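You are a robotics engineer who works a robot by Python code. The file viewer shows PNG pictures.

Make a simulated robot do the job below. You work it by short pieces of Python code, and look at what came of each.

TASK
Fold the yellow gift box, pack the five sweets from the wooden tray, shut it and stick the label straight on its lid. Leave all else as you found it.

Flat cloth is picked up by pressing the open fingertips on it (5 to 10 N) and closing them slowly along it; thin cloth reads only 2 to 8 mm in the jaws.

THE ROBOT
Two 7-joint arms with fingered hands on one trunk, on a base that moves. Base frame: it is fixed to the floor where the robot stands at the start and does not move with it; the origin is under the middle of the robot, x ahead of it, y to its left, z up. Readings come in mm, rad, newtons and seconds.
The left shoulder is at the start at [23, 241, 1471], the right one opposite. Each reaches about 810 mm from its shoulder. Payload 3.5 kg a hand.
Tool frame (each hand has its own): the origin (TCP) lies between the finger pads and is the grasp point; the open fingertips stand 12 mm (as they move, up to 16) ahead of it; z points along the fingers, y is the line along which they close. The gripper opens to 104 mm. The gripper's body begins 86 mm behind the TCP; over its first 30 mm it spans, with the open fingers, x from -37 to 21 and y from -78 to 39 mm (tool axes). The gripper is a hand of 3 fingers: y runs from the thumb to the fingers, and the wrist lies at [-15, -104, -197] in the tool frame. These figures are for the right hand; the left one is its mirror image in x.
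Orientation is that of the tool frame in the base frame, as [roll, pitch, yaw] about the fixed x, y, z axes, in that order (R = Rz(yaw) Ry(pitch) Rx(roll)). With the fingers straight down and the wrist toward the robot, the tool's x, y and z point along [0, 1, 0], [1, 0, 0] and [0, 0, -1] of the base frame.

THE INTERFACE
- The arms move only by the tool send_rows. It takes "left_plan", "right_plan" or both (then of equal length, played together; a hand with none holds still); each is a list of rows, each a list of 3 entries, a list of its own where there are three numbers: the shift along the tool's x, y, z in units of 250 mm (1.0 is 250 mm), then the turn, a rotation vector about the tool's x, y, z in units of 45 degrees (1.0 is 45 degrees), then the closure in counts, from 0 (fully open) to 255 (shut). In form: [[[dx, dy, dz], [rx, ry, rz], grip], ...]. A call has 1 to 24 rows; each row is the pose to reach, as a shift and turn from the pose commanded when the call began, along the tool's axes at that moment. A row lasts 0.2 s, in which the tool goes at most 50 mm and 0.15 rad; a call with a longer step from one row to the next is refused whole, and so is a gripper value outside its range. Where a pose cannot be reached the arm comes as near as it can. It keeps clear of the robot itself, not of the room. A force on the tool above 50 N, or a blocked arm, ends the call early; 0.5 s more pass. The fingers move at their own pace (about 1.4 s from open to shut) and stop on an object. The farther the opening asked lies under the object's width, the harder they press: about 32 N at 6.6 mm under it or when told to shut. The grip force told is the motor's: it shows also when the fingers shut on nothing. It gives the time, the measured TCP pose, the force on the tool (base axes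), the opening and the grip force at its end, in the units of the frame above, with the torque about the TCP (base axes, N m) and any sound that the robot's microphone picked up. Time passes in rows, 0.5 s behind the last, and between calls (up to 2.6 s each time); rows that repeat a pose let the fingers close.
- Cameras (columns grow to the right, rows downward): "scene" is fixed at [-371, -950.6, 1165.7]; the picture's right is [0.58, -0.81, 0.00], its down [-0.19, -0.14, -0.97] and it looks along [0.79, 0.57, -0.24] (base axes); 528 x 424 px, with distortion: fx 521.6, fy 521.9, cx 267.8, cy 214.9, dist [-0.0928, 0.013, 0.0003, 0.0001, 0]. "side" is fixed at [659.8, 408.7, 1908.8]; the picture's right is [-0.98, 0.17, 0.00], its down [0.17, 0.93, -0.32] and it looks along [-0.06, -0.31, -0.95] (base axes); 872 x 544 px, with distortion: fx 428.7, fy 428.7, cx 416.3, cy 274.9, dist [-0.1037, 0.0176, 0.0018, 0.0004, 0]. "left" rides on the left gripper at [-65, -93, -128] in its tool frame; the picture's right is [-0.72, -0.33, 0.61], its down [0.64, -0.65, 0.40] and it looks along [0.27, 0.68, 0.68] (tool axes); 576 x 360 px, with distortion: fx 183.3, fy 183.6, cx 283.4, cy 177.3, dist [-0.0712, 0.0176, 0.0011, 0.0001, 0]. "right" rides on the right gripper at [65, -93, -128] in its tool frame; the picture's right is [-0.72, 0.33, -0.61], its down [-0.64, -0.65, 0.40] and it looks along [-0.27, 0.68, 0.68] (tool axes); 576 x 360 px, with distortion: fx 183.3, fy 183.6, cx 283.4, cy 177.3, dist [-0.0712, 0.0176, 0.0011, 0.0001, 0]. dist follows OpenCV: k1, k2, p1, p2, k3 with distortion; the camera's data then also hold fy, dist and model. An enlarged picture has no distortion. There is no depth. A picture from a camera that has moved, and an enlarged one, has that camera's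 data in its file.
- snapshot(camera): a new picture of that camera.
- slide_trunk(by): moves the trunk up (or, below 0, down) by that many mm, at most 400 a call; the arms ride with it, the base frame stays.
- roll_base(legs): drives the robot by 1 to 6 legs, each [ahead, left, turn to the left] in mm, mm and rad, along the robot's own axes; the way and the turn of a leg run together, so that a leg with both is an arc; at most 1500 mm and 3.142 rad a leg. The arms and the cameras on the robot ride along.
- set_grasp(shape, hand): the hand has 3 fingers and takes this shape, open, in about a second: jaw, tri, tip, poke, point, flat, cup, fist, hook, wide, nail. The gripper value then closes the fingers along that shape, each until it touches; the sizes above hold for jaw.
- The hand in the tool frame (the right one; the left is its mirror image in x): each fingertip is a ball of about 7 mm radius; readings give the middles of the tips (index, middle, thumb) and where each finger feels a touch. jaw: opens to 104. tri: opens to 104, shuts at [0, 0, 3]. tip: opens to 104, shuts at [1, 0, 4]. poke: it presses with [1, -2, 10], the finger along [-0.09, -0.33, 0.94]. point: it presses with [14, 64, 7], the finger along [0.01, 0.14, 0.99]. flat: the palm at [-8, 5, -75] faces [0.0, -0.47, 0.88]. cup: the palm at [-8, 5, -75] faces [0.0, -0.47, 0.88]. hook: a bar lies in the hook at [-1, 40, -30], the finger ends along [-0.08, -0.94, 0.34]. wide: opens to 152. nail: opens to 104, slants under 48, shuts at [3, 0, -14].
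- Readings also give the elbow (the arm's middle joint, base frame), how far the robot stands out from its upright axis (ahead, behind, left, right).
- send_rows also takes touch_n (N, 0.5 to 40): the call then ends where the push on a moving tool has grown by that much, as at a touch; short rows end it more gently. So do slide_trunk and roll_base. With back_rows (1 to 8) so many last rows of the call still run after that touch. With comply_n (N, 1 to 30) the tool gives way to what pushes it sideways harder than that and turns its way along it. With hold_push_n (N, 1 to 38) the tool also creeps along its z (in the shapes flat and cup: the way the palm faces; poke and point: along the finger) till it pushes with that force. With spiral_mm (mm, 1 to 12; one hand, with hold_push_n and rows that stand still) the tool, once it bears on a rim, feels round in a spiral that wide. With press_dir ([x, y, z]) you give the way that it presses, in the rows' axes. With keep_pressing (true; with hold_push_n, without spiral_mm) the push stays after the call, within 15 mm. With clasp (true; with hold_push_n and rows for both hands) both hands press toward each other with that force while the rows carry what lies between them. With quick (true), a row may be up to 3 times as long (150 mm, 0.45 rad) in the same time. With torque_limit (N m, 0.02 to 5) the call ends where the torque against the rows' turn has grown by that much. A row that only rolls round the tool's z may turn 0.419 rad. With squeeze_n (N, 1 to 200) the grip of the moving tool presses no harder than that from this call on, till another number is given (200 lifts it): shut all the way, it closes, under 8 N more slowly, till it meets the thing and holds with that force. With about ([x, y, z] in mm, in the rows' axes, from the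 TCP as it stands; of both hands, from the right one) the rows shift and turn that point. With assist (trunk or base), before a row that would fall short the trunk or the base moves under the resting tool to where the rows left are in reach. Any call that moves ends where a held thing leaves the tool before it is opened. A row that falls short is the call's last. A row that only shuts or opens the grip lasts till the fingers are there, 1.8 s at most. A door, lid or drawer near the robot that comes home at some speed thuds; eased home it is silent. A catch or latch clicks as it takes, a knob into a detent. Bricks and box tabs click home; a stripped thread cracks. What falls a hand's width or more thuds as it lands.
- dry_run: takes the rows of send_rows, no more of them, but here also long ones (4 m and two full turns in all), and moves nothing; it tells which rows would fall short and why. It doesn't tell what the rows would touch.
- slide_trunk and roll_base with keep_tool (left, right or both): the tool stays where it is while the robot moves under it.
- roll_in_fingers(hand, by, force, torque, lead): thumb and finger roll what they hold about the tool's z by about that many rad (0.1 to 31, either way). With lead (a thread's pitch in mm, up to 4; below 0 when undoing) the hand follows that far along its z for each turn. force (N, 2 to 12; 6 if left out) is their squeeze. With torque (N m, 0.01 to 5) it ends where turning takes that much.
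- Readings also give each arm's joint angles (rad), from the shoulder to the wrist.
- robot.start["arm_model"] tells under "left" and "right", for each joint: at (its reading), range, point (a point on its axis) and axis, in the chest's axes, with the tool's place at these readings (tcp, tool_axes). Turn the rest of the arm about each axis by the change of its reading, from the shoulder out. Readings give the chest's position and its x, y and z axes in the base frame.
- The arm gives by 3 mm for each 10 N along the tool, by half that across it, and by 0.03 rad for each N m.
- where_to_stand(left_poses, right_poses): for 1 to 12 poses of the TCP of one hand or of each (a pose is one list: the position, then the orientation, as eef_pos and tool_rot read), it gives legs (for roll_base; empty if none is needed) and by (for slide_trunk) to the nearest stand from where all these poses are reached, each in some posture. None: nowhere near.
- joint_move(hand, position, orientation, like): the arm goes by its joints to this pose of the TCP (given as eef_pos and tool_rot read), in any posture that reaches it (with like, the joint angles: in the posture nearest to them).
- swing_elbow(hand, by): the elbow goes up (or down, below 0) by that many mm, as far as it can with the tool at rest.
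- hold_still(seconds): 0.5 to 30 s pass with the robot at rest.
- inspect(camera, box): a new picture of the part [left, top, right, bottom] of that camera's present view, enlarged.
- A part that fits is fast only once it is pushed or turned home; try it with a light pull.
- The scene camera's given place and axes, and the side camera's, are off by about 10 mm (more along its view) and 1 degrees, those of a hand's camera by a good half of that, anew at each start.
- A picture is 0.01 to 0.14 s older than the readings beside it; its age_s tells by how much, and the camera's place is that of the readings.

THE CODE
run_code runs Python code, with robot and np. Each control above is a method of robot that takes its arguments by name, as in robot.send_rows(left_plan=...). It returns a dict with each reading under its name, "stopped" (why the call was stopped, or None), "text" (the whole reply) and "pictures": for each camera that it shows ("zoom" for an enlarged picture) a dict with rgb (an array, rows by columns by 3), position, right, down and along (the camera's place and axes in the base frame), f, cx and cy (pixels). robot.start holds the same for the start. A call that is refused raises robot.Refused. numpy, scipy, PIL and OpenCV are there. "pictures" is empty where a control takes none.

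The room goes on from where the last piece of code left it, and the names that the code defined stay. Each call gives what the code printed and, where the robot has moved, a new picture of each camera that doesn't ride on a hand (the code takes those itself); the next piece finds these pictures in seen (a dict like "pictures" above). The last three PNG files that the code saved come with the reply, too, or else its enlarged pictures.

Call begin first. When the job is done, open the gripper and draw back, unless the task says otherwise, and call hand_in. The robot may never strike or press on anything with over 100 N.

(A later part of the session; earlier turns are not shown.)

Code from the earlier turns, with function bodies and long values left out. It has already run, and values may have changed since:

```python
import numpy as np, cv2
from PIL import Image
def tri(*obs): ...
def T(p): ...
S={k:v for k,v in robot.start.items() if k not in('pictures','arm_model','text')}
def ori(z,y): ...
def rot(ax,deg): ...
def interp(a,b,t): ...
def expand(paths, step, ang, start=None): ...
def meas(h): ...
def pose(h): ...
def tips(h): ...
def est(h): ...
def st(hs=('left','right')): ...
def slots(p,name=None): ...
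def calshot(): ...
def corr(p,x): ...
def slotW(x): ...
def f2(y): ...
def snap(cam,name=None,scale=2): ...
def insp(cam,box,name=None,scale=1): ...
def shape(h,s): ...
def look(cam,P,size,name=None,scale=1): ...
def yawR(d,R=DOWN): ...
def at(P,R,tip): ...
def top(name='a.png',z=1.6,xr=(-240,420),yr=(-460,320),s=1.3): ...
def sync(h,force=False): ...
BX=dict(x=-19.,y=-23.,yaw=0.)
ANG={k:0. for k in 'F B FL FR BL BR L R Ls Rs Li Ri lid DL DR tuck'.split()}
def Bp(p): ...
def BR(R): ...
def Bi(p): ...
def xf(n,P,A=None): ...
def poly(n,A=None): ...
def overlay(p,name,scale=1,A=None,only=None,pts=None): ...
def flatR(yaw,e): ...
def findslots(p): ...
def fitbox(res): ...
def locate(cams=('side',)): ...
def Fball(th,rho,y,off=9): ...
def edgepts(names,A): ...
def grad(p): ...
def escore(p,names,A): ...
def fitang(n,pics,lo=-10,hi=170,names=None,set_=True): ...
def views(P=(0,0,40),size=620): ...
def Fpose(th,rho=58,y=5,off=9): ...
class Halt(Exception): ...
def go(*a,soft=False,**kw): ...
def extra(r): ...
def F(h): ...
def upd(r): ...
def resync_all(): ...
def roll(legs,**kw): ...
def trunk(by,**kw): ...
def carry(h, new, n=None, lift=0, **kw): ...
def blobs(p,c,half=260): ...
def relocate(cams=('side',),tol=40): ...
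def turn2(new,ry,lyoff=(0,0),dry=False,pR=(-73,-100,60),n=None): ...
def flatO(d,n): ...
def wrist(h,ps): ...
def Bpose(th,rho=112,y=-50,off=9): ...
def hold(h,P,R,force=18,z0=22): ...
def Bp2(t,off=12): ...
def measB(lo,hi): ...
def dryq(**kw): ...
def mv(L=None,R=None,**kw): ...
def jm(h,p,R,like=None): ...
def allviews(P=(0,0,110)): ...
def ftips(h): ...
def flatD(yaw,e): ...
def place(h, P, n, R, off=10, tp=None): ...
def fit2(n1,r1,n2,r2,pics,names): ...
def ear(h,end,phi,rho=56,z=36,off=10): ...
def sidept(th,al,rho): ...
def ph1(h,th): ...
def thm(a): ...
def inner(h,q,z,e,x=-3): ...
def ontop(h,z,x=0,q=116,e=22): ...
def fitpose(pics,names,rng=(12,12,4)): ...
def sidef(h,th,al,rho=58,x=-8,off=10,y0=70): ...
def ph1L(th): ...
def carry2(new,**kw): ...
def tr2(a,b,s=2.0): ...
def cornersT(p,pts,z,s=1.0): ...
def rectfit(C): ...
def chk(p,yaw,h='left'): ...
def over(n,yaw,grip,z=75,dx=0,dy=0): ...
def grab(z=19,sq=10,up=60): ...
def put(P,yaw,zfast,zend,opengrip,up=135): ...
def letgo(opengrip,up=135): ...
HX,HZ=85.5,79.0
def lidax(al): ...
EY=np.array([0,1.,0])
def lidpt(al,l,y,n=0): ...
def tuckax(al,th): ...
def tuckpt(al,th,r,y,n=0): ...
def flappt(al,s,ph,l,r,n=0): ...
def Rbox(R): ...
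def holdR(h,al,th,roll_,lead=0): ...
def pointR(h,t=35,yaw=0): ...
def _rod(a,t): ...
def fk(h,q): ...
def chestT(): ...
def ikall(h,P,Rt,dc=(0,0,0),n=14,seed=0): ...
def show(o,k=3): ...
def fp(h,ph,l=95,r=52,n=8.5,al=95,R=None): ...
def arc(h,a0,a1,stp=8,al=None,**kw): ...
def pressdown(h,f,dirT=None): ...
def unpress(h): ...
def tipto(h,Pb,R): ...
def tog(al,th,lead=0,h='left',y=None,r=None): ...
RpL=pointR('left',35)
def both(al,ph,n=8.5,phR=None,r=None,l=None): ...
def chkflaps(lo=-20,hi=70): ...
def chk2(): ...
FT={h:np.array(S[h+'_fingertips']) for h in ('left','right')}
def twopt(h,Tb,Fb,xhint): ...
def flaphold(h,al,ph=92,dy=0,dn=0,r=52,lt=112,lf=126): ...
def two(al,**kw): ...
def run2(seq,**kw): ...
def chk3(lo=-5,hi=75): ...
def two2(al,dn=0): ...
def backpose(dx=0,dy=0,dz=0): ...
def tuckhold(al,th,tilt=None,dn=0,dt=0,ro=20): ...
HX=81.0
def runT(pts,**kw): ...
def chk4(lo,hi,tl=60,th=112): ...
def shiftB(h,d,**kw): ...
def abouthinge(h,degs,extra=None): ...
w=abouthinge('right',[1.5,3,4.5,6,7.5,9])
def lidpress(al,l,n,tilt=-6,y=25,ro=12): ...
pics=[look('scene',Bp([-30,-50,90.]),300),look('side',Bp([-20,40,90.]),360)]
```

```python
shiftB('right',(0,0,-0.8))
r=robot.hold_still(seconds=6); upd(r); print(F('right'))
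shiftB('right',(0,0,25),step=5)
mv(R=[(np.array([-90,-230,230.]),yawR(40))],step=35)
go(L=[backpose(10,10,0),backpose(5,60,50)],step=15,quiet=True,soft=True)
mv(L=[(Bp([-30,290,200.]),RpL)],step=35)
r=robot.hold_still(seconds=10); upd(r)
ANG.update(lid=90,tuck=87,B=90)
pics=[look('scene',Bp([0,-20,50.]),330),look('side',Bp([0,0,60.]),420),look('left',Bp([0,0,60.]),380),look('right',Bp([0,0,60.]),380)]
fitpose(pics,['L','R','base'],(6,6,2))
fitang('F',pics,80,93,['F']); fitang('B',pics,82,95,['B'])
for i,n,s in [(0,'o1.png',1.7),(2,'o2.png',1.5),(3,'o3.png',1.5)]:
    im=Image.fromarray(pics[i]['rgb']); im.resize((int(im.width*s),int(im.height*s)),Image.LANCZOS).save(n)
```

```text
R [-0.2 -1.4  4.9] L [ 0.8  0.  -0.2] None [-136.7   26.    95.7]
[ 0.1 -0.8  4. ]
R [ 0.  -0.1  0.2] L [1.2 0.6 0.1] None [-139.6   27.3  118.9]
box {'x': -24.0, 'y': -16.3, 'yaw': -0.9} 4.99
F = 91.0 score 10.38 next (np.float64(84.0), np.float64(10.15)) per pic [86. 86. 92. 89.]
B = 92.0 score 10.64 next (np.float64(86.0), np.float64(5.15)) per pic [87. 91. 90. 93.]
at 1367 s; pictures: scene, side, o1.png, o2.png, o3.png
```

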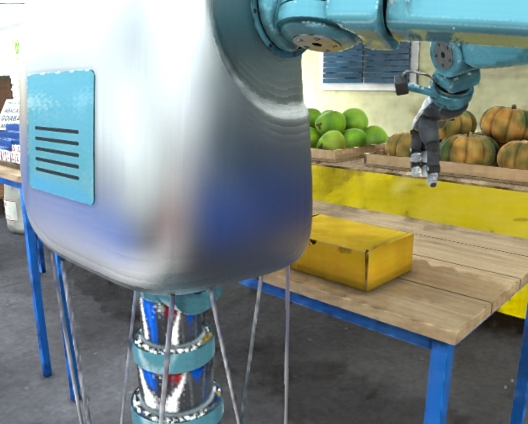

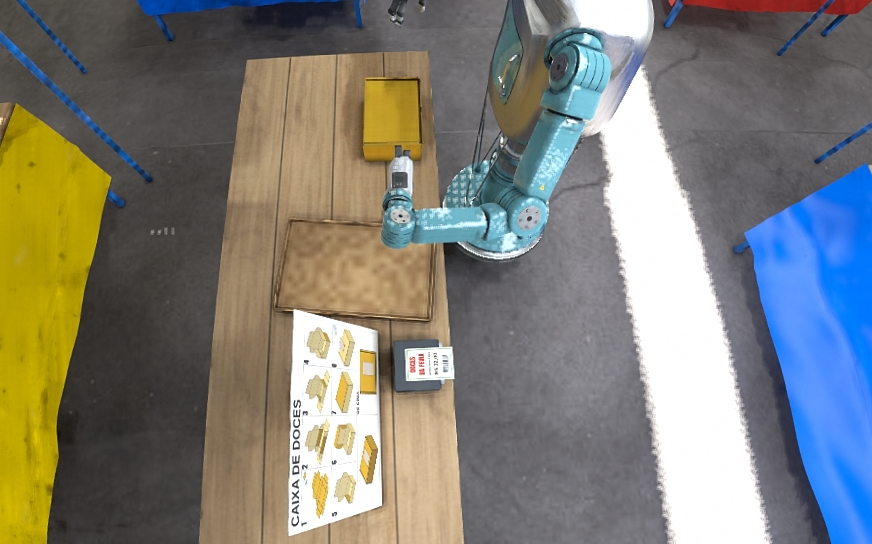

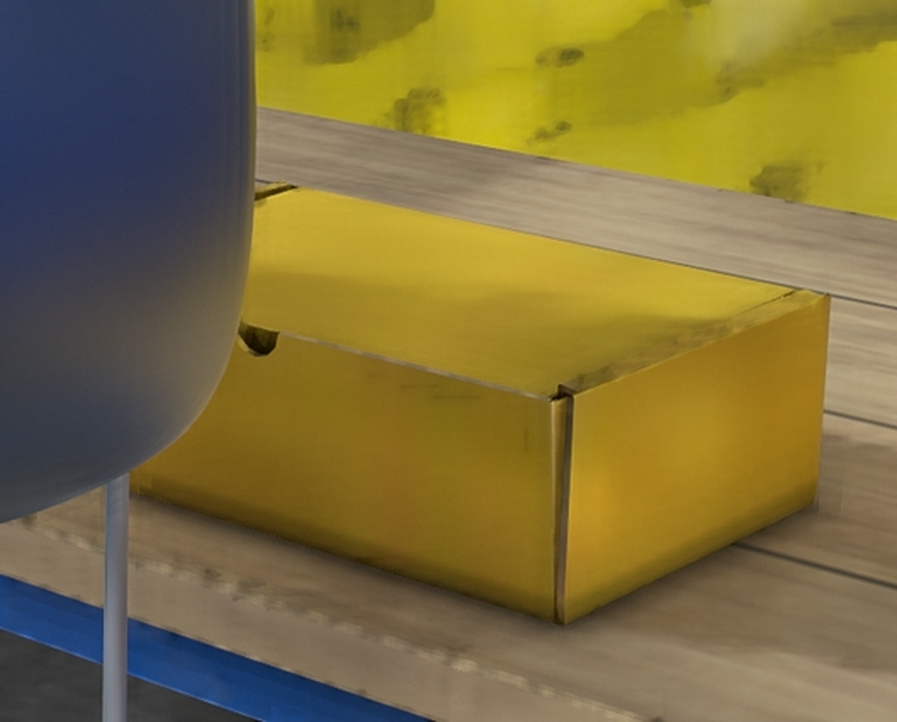

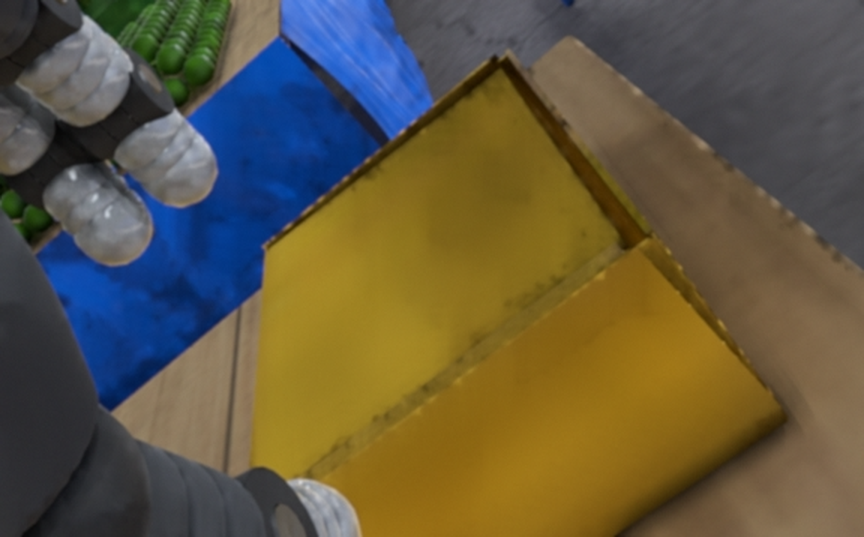

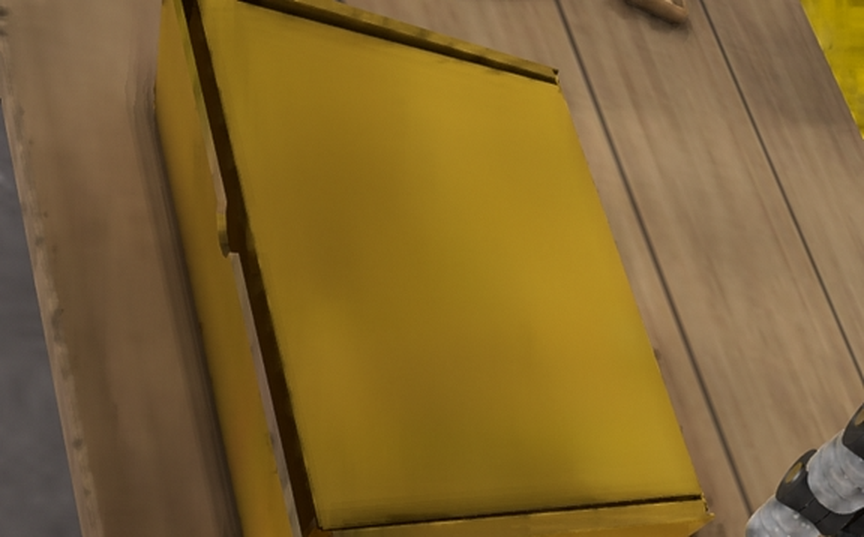

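```python
BX.update(x=-25.0,y=-15.8,yaw=-0.9)
zb0=look('side',Bp([-80,60,78.]),160,'l0.png',1.0)
mv(L=[backpose(-5,70,110),backpose(9,35,30),backpose(6,2,0)],step=25)
go(L=[backpose(-1.5,0,0)],step=1.5,touch_n=1.5,quiet=True,soft=True)
print(np.round(Bi(tips('left')[0]),1),F('left'))
def fpush(x,z=68,y=70):
    ft=FT['right']; D=np.linalg.norm(ft[:2].mean(0)-ft[2]); ti=np.radians(28); ro=np.radians(25)
    Tb=np.array([x,y,z]); A=np.array([np.cos(ti),0,np.sin(ti)]); zd=np.cross(EY,A); zz=zd*np.cos(ro)+EY*np.sin(ro)
    return twopt('right',Tb,Tb+D*A,np.cross(A,zz))
print(dryq(R=[fpush(-105,130),fpush(-103),fpush(-88)],step=50))
```

```text
[91.1 94.1 41.8] [-0.4 -0.5  0. ]
right hand would fall short: row 2, 3, 4, 7, 8, 9 (row 2: joint 4 at its end (1 is at the shoulder); short by 21.0 mm and 0.07 rad; another posture of the arm reaches the last pose; with assist the robot looks for a place from which the rows are in reach)
at 1372 s; pictures: scene, side, l0.png
```

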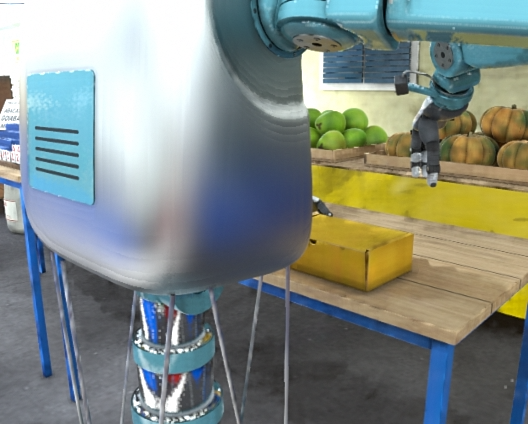

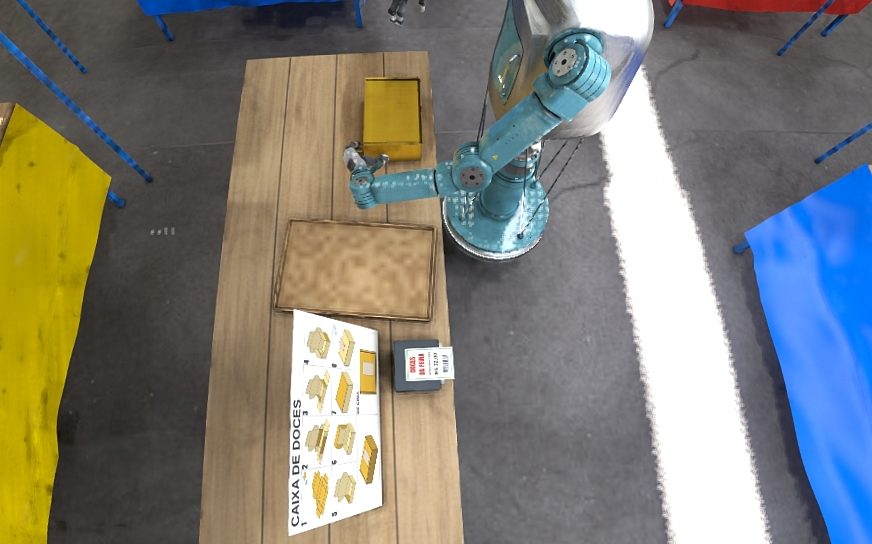

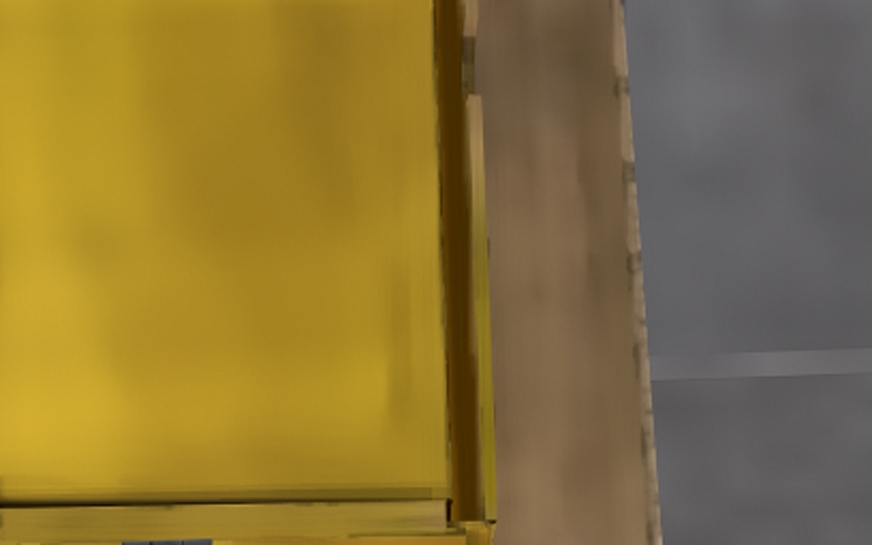

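```python
Rf=BR(yawR(90)); mt=FT['right'][1]
def fside(x,z=69,y=65): return (at(Bp(np.array([x,y,z])),Rf,mt),Rf)
mv(R=[(np.array([-80,-170,170.]),yawR(70)),fside(-106,120),fside(-104)],step=25)
go(R=[fside(-87)],step=1.5,touch_n=4,quiet=True,soft=True,hold=2)
print(np.round(Bi(tips('right')[1]),1),F('right'),F('left'),S['stopped'])
z1=look('side',Bp([-80,60,78.]),160,'l1.png',1.0)
```

```text
[-89.1  65.   69.1] [-1.7 -0.  -0.1] [-0.2 -0.   0.4] None
at 1379 s; pictures: scene, side, l1.png
```

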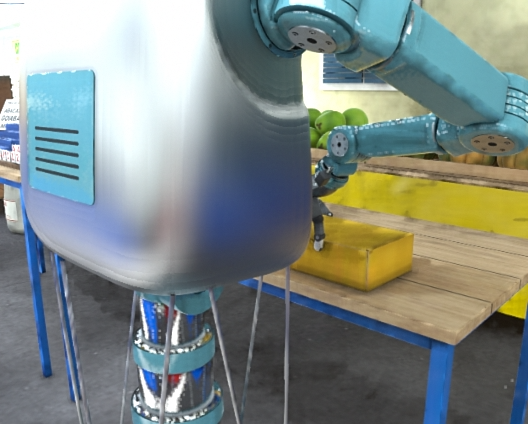

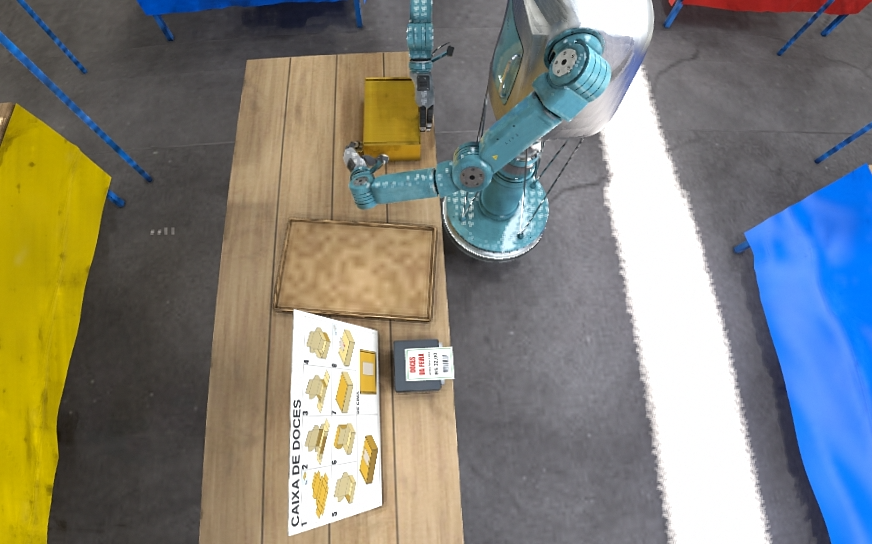

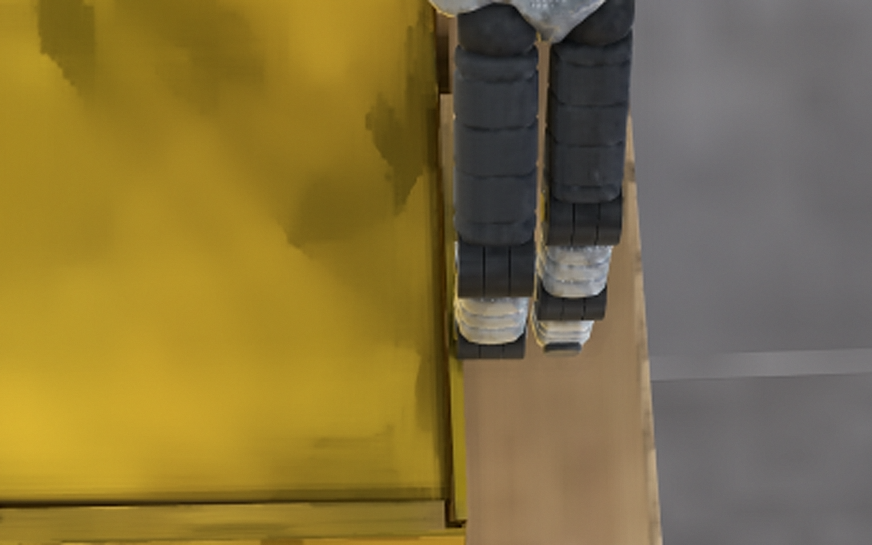

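```python
r=robot.hold_still(seconds=20); upd(r); print(F('right'))
go(R=[fside(-106)],step=3,quiet=True,soft=True)
mv(R=[fside(-108,130),(np.array([-80,-170,190.]),yawR(70))],step=25)
go(L=[backpose(10,10,0),backpose(5,60,50)],step=15,quiet=True,soft=True)
mv(L=[(Bp([-30,290,220.]),RpL)],step=35)
r=robot.hold_still(seconds=5); upd(r)
z1=look('side',Bp([-80,60,78.]),160,'l1.png',1.0)
z2=look('scene',Bp([0,-20,50.]),330,'l2.png',1.6)
z3=look('side',np.array([-100,717,75.]),260,'l3.png',1.2)
```

```text
[-1.9  0.5  0.5]
at 1413 s; pictures: scene, side, l1.png, l2.png, l3.png
```

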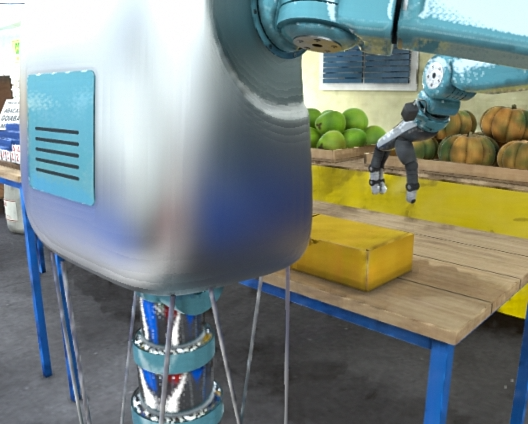

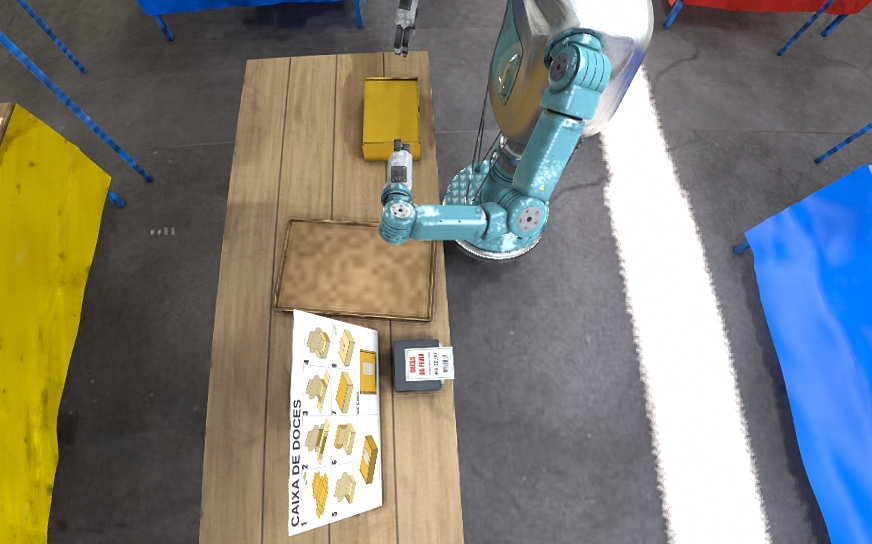

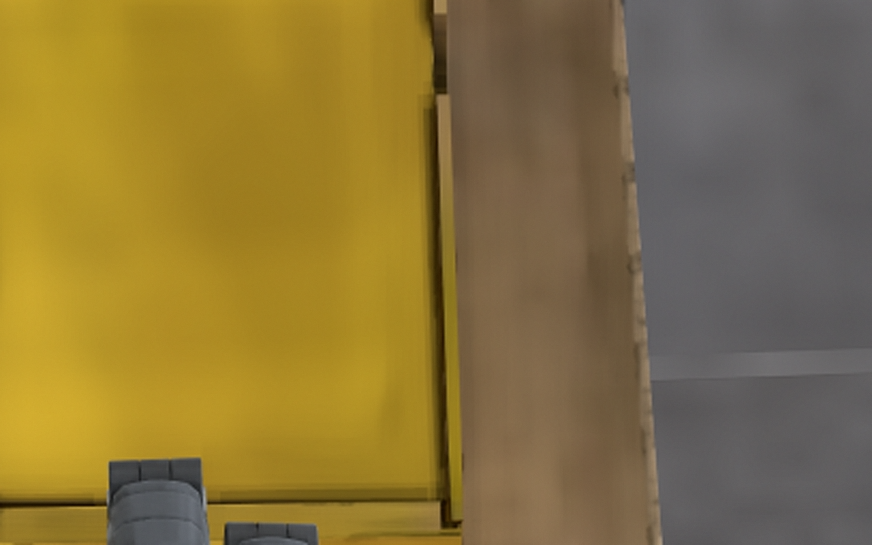

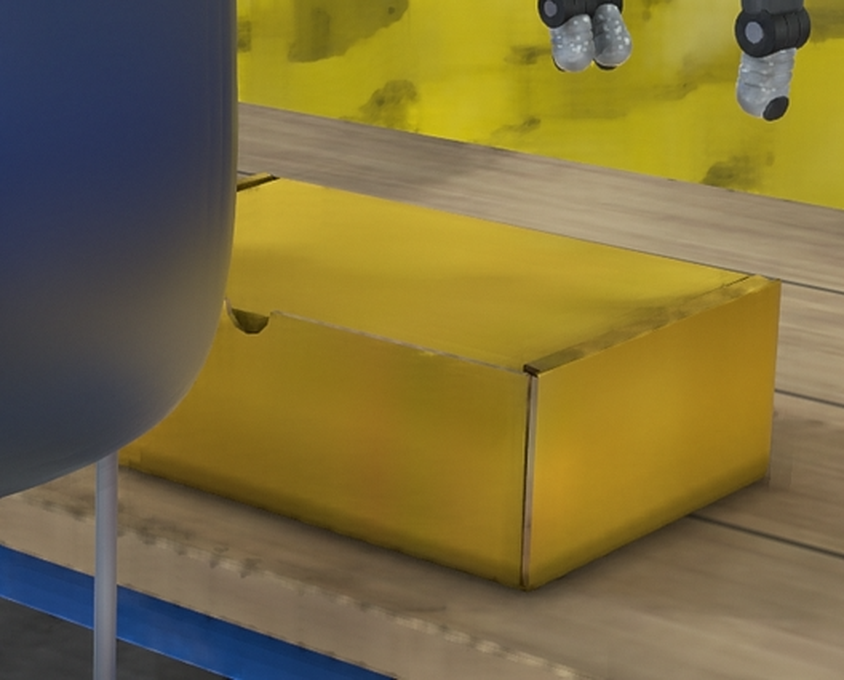

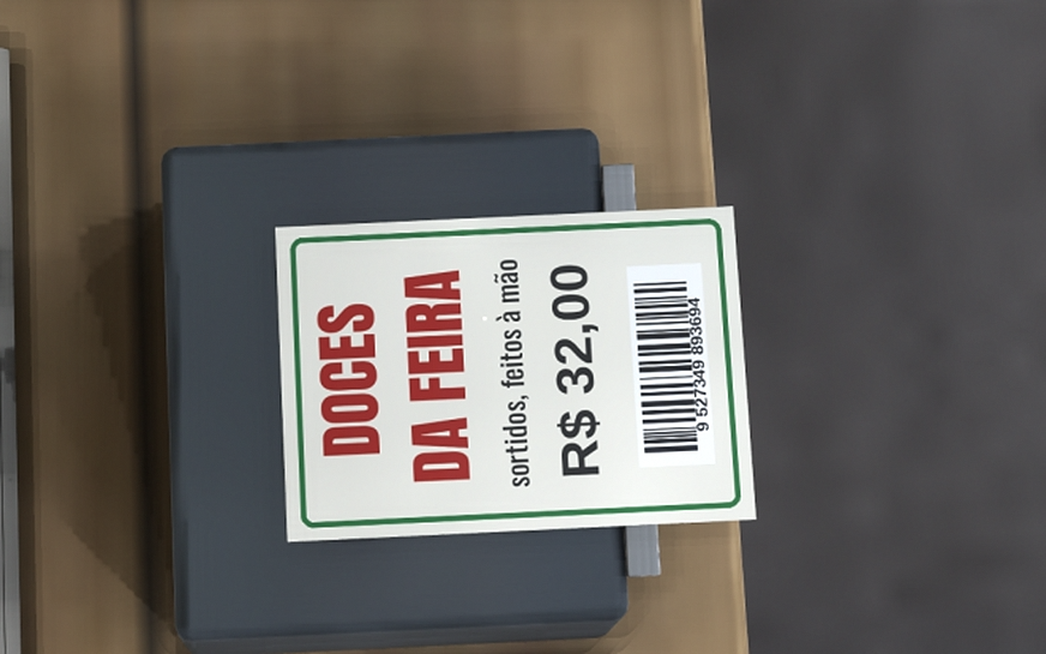

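```python
go(L=[(None,None,130)],R=[(None,None,130)],quiet=True,soft=True)
roll([[-120,0,0],[0,480,0]])
st(); print(T(S['chest position']),S['robot x, y, heading'])
zl=look('left',np.array([-110,717,70.]),240,'l1.png',1.6)
zr=look('right',np.array([-110,717,70.]),240,'l2.png',1.6)
zs=look('side',np.array([-100,717,75.]),260,'l3.png',1.2)
```

```text
chest [-549.8  461.3  467. ] [80.6, 88.5, -0.127] None
L p [-174.6  748.9  220.7] z [-0.01 -0.57 -0.82] y [-0.01 -0.82  0.57] F [-0.6 -1.  -0.6] gap 50.2 gf 0.0 elbz 265.0 
R p [-201.   307.8  187.5] z [ 0.  0. -1.] y [0.34 0.94 0.  ] F [ 0.  -0.4  0.1] gap 50.7 gf 0.2 elbz 421.0 
[-549.8  461.3  467. ] [80.6, 88.5, -0.127]
at 1418 s; pictures: scene, side, l1.png, l2.png, l3.png
```

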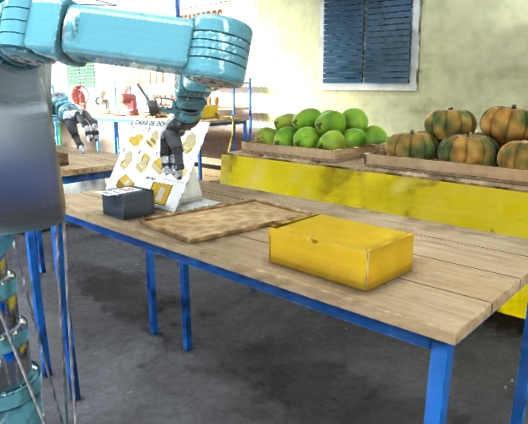

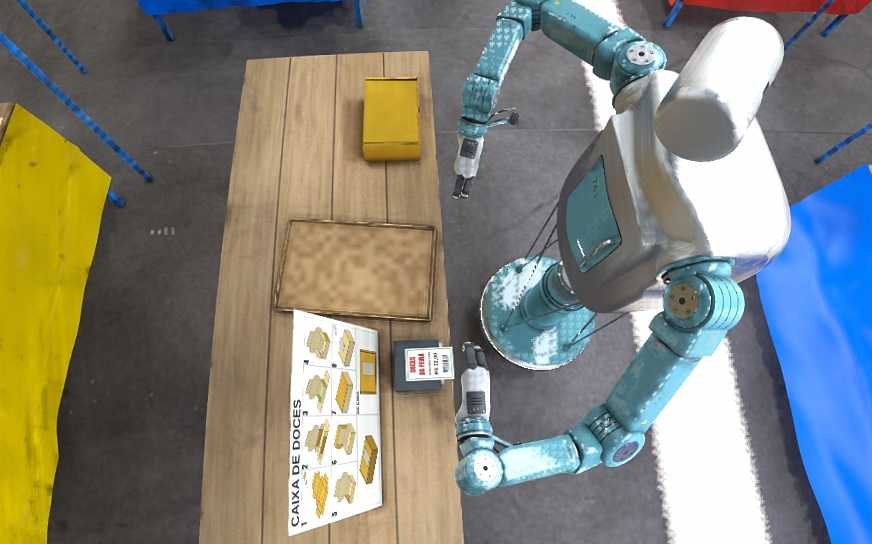

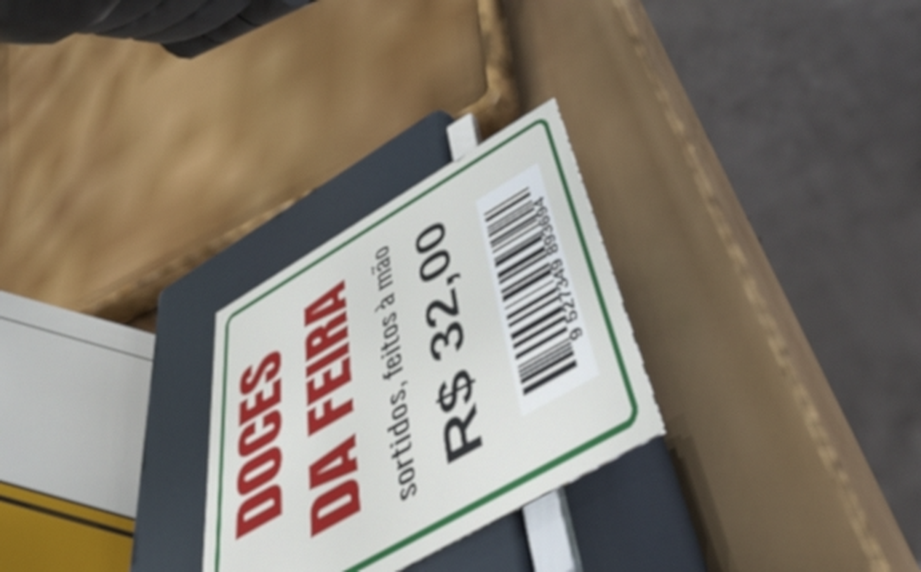

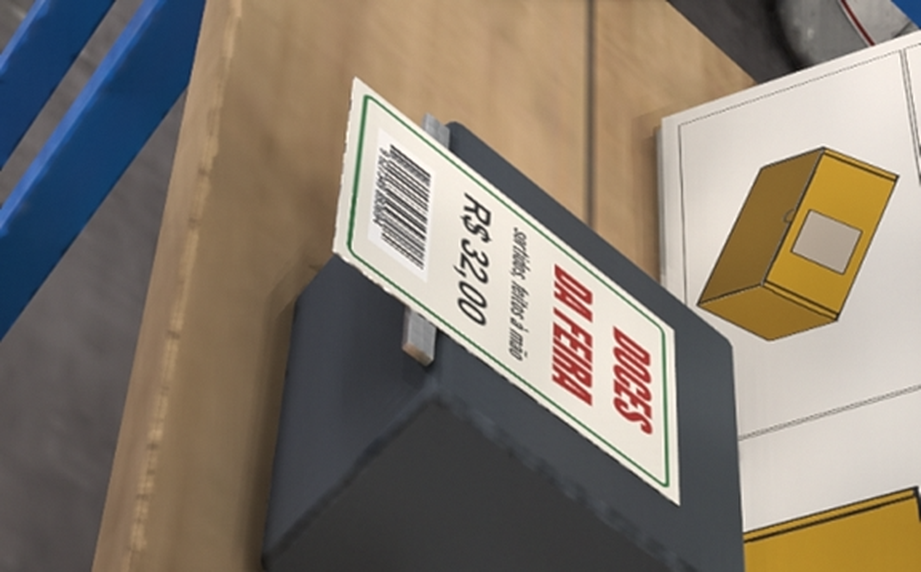

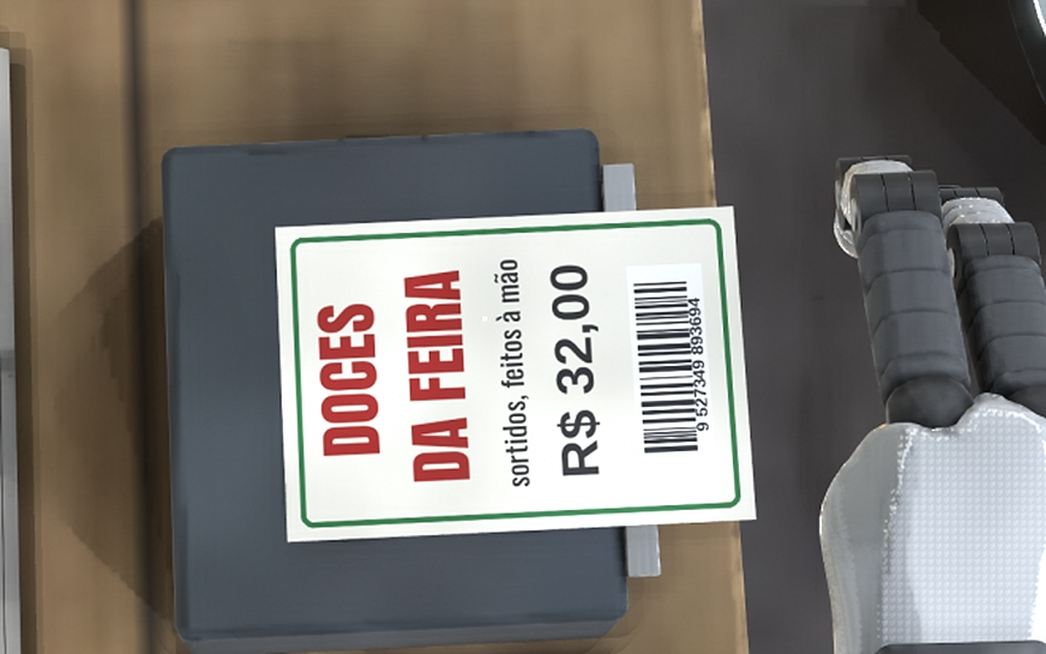

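```python
def px(u,v,s): return ((u+0.5)/s-0.5,(v+0.5)/s-0.5)
def tr(*obs):
    r=tri(*[(p,)+px(u,v,s) for p,u,v,s in obs]); return np.round(T(r[0]),1),r[1]
LC={}
LC['nr']=tr((zs,733,206,1.2),(zr,333,252,1.6),(zl,555,98,1.6))
LC['nl']=tr((zs,756,519,1.2),(zr,355,77,1.6),(zl,665,434,1.6))
LC['fr']=tr((zs,275,227,1.2),(zr,680,505,1.6),(zl,215,314,1.6))
LC['fl']=tr((zs,287,542,1.2),(zr,674,331,1.6))
for k,v in LC.items(): print(k,v)
print('hand cams only',tr((zr,333,252,1.6),(zl,555,98,1.6)),tr((zr,355,77,1.6),(zl,665,434,1.6)),tr((zr,680,505,1.6),(zl,215,314,1.6)))
print('bar',tr((zs,633,164,1.2),(zr,403,343,1.6),(zl,472,114,1.6)),tr((zs,603,165,1.2),(zr,432,357,1.6),(zl,447,126,1.6)))
zq=look('right',np.array([45,720,40.]),260,'l1.png',1.8)
zq2=insp('side',[345,340,390,402],'l2.png',1.3)
```

```text
nr (array([-151.6,  689.9,   72.8]), [1.5, 0.8, 2.0])
nl (array([-151.6,  766.3,   72.7]), [1.9, 0.8, 2.2])
fr (array([-37.5, 691. ,  73.8]), [2.3, 1.5, 3.0])
fl (array([-39.1, 765.1,  73.3]), [0.4, 0.4])
hand cams only (array([-151. ,  691.3,   72.5]), [1.1, 1.1]) (array([-151.1,  768. ,   72.5]), [1.0, 1.0]) (array([-36.5, 692.8,  73.3]), [1.8, 1.8])
bar (array([-127.6,  678.3,   71.4]), [1.6, 1.5, 2.5]) (array([-120. ,  678.5,   72.8]), [1.6, 1.4, 2.3])
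at 1418 s; pictures: l1.png, l2.png
```

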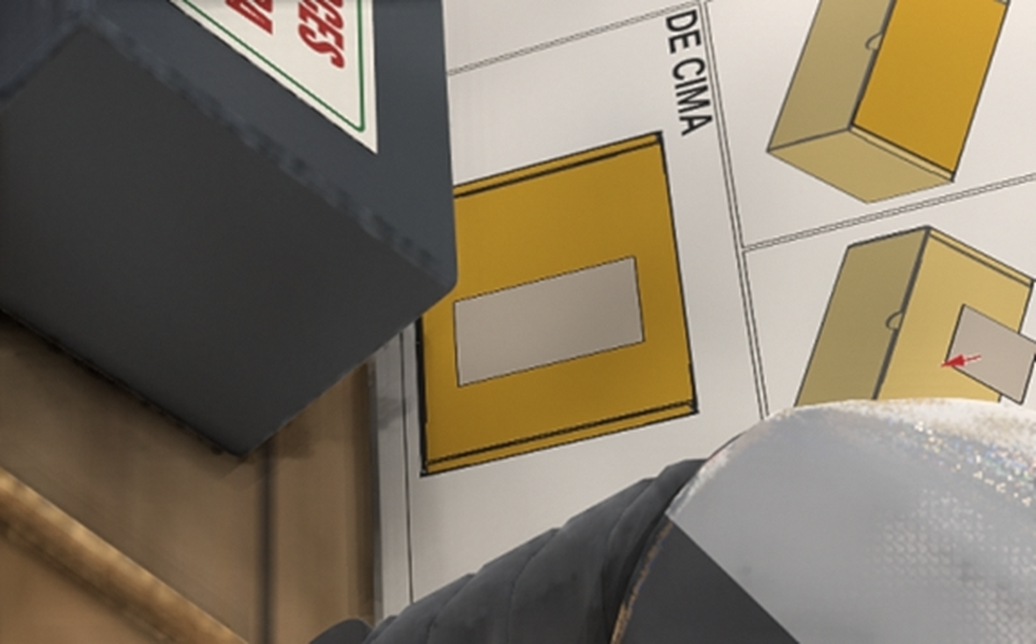

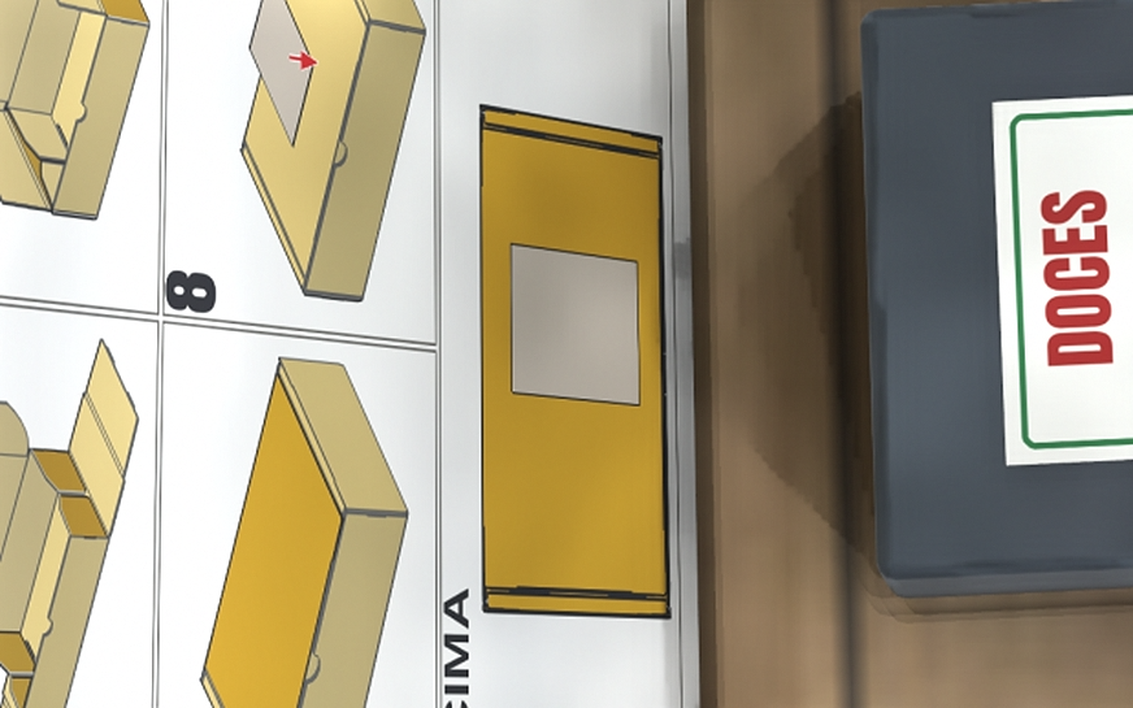

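```python
import cv2
Hm=cv2.getPerspectiveTransform(np.float32([(481,105),(662,136),(670,617),(484,611)]),np.float32([(83,-126),(-83,-126),(-83,126),(83,126)]))
q=cv2.perspectiveTransform(np.float32([[(511,244),(637,262),(640,405),(512,391)]]),Hm)[0]
print(np.round(q,1),q.mean(0))
def labR(pitch,yaw=0,roll_=0):
    p=np.radians(pitch); z=np.array([np.cos(p),0,-np.sin(p)]); y=np.array([np.sin(p),0,np.cos(p)])
    return rot([0,0,1],yaw)@rot([1,0,0],roll_)@ori(z,y)
for pit in (0,15,30):
    R=labR(pit); P=np.array([-142,728.5,73.])
    print(pit,'wrist',np.round(P+R@np.array([15,-104,-197.])),'cam',np.round(P+R@np.array([-65,-93,-128.])))
    show(ikall('left',P,R),2)
```

```text
[[ 57.5 -57.3]
 [-57.2 -56.7]
 [-58.   18. ]
 [ 57.7  16.9]] [  0.  -19.8]
0 wrist [-339.  744.  -31.] cam [-270.  664.  -20.]
  margin 0.60 [-0.   0.2 -0.2  1.   0.3  1.3 -0.1] elbow [-536.  756.  167.]
  margin 0.57 [ 0.1  0.4 -0.6  1.   0.7  1.4 -0.3] elbow [-516.  798.  179.]
15 wrist [-359.  744.   24.] cam [-290.  664.   16.]
  margin 0.73 [-0.2  0.3 -0.3  1.4  0.5  0.9 -0.3] elbow [-585.  791.  181.]
  margin 0.54 [-0.2  0.1 -0.   1.4  0.1  0.8 -0. ] elbow [-596.  742.  173.]
30 wrist [-365.  744.   81.] cam [-299.  664.   56.]
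  margin 0.78 [-0.3  0.4 -0.3  1.7  0.9  0.6 -0.6] elbow [-608.  820.  198.]
  margin 0.72 [ 0.2  0.9 -1.1  1.7 -1.5 -1.2  2.3] elbow [-497.  918.  256.]
at 1418 s; pictures: none, as the robot has not moved
```

```python
R0L=labR(2)
Ppre=np.array([-205,728.5,76.])
w=[(np.array([-215,740,190.]),labR(45,yaw=-25),170),(np.array([-225,728.5,110.]),labR(15)),(Ppre,R0L)]
t=dryq(L=w,step=40); print(t)
if t is None:
    mv(L=w,step=35,hold=1)
    print(S['left_joint angles'],np.round(T(S['left_elbow'])),np.round(tips('left'),1),S['left_finger_gap'])
    zl=look('left',np.array([-150,728,73.]),130,'l1.png',1.5)
    zr=look('right',np.array([-170,728,73.]),200,'l2.png',1.5)
    zc=look('scene',np.array([-170,728,73.]),220,'l3.png',1.5)
```

```text
left hand would fall short: row 16, 17 (row 16: the arm would meet the robot's body; short by 19.0 mm and 0.105 rad; another posture of the arm reaches the last pose; with assist the robot looks for a place from which the rows are in reach)
at 1418 s; pictures: scene, side
```

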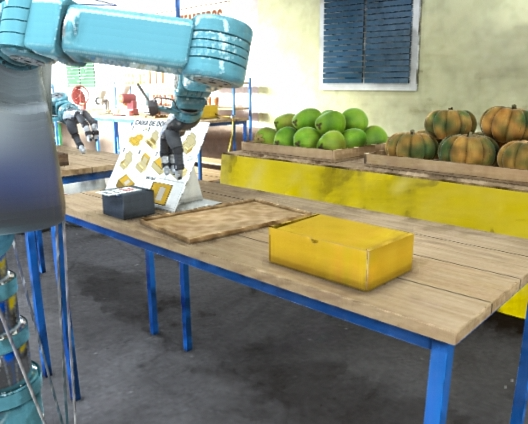

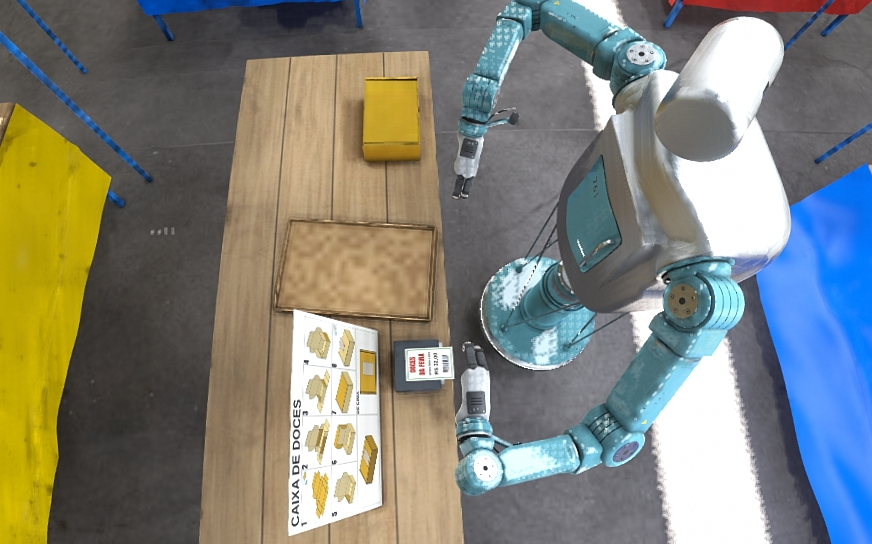

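```python
roll([[-45,0,0]])
Pi=np.array([-240,745,200.]); Ri=labR(25)
o=ikall('left',Pi,Ri); show(o,4)
cand=[q for m_,q,e in o if q[5]>0 and abs(q[6])<1.6 and abs(q[4])<1.6]
print(np.round(cand[0],2))
jm('left',Pi,Ri,like=[float(v) for v in cand[0]])
w=[(np.array([-225,728.5,110.]),labR(12),170),(Ppre,R0L)]
t=dryq(L=w+[(np.array([-144.5,728.5,73.]),R0L)],step=40); print(t)
if t is None:
    mv(L=w,step=35,hold=1)
    print(S['left_joint angles'],np.round(T(S['left_elbow'])),np.round(tips('left'),1),S['left_finger_gap'])
    zl=look('left',np.array([-150,728,73.]),130,'l1.png',1.5)
    zr=look('right',np.array([-170,728,73.]),200,'l2.png',1.5)
    zc=look('scene',np.array([-170,728,73.]),220,'l3.png',1.5)
```

```text
chest [-595.3  462.   466.7] [35.1, 100.1, -0.127] None
  margin 0.27 [ 0.3  1.2 -1.3  2.2 -1.4 -1.4  2.1] elbow [-546.  978.  343.]
  margin 0.27 [-0.2  1.1 -0.8  2.2 -1.5 -1.2  2.1] elbow [-596.  968.  320.]
  margin 0.27 [-0.6 -0.1  0.2  2.2  2.3 -0.3 -2.2] elbow [-734.  694.  207.]
  margin 0.27 [-0.6  0.8 -0.3  2.2  1.4  0.8 -1. ] elbow [-679.  915.  276.]
[-0.6  0.8 -0.3  2.2  1.4  0.8 -1. ]
L p [-240.2  743.6  199.8] z [ 0.9   0.   -0.43] y [0.43 0.   0.9 ] F [-0.4 -1.   0. ] gap 50.2 gf 0.0 elbz 272.0 
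[-0.565, 0.777, -0.251, 2.25, 1.419, 0.754, -1.009]
None
[-0.023, 0.436, -0.627, 1.154, 0.74, 1.405, -0.323] [-578.  815.  182.] [[-200.7  723.    99.9]
 [-201.   740.2   99.9]
 [-203.8  729.8   51.2]] 34.4
at 1425 s; pictures: scene, side, l1.png, l2.png, l3.png
```

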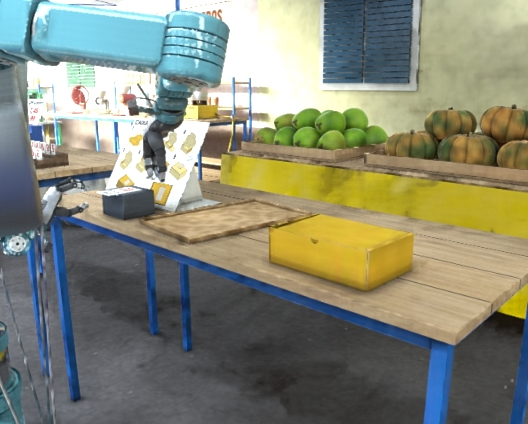

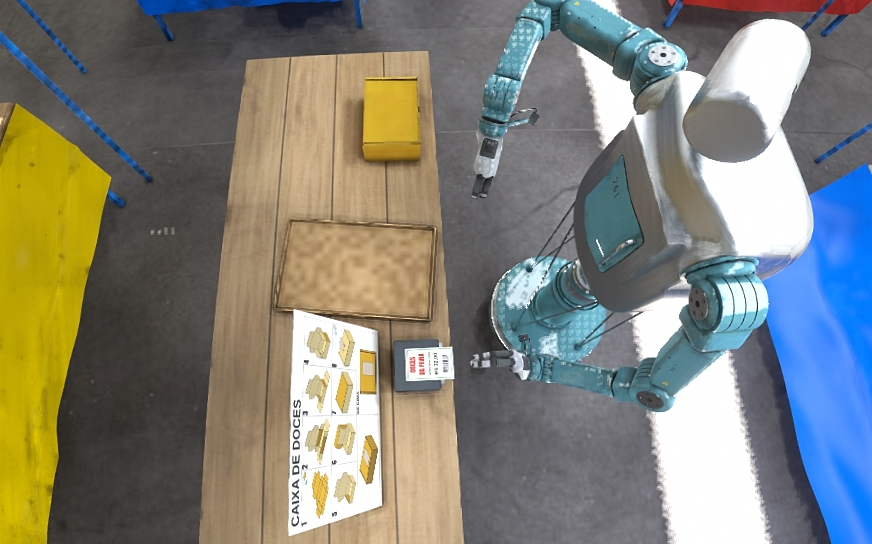

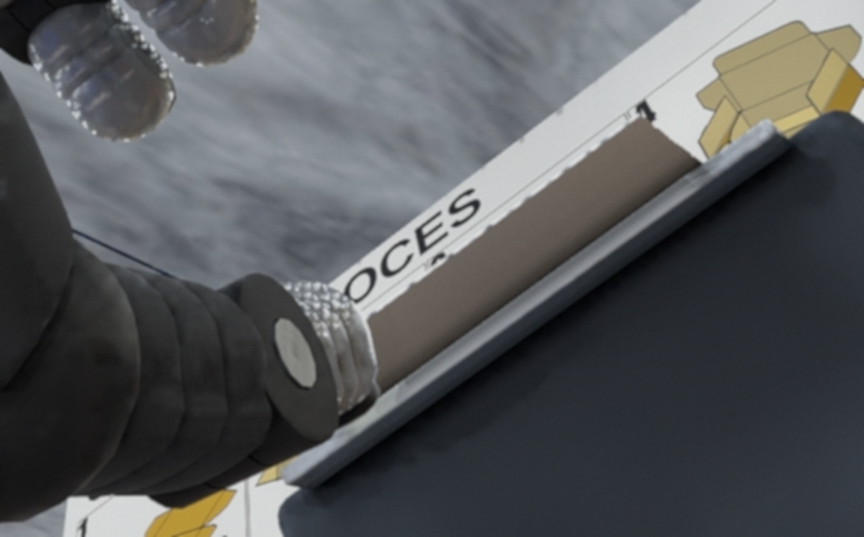

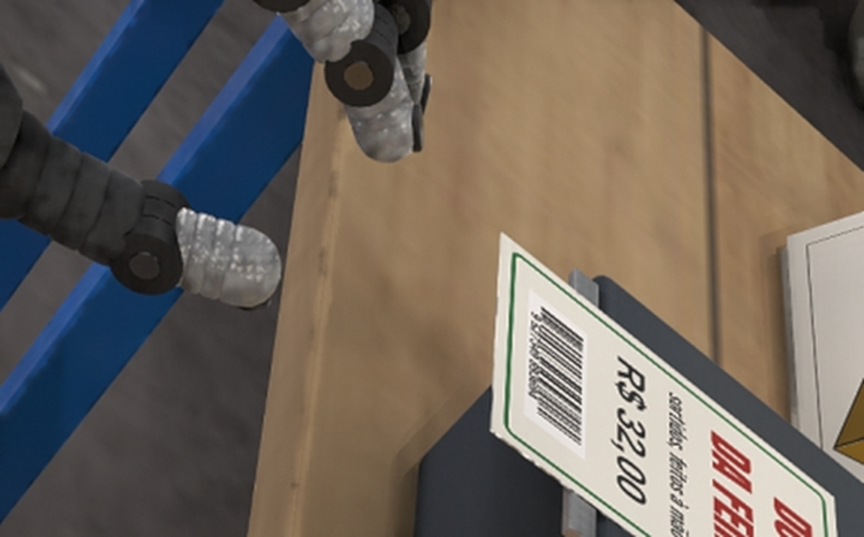

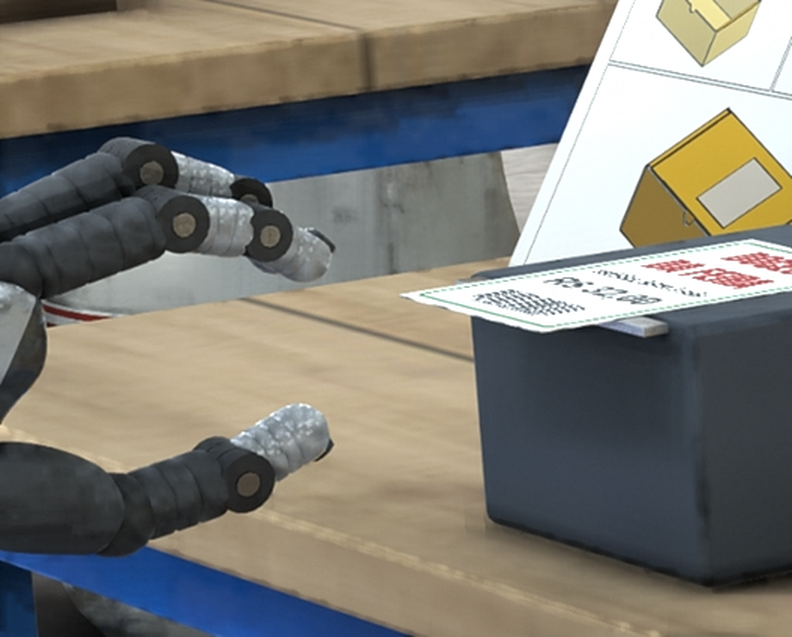

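```python
print(tr((zl,640,113,1.5),(zr,492,433,1.5)), tr((zc,552,331,1.5),(zr,492,433,1.5)), tr((zc,400,295,1.5),(zr,501,233,1.5)))
Pg=np.array([-144.5,728.,73.5])
go(L=[(np.array([-170,728,74.]),R0L,200),(Pg,R0L)],step=8,touch_n=2.5,quiet=True,hold=2)
print(np.round(tips('left'),1),S['left_finger_gap'],F('left'))
zl=look('left',np.array([-145,728,73.]),110,'l1.png',1.3)
zc=look('scene',np.array([-150,728,73.]),160,'l3.png',1.5)
```

```text
(array([-151.3,  689.4,   72. ]), [0.1, 0.1]) (array([-153.1,  683.1,   74.9]), [0.9, 0.9]) (array([-153.9,  760.6,   74.3]), [0.1, 0.1])
[[-139.5  721.3   91. ]
 [-138.7  738.1   92. ]
 [-142.1  726.5   54.8]] 22.2 [-0.1 -0.1  0.1]
at 1428 s; pictures: scene, side, l1.png, l3.png
```

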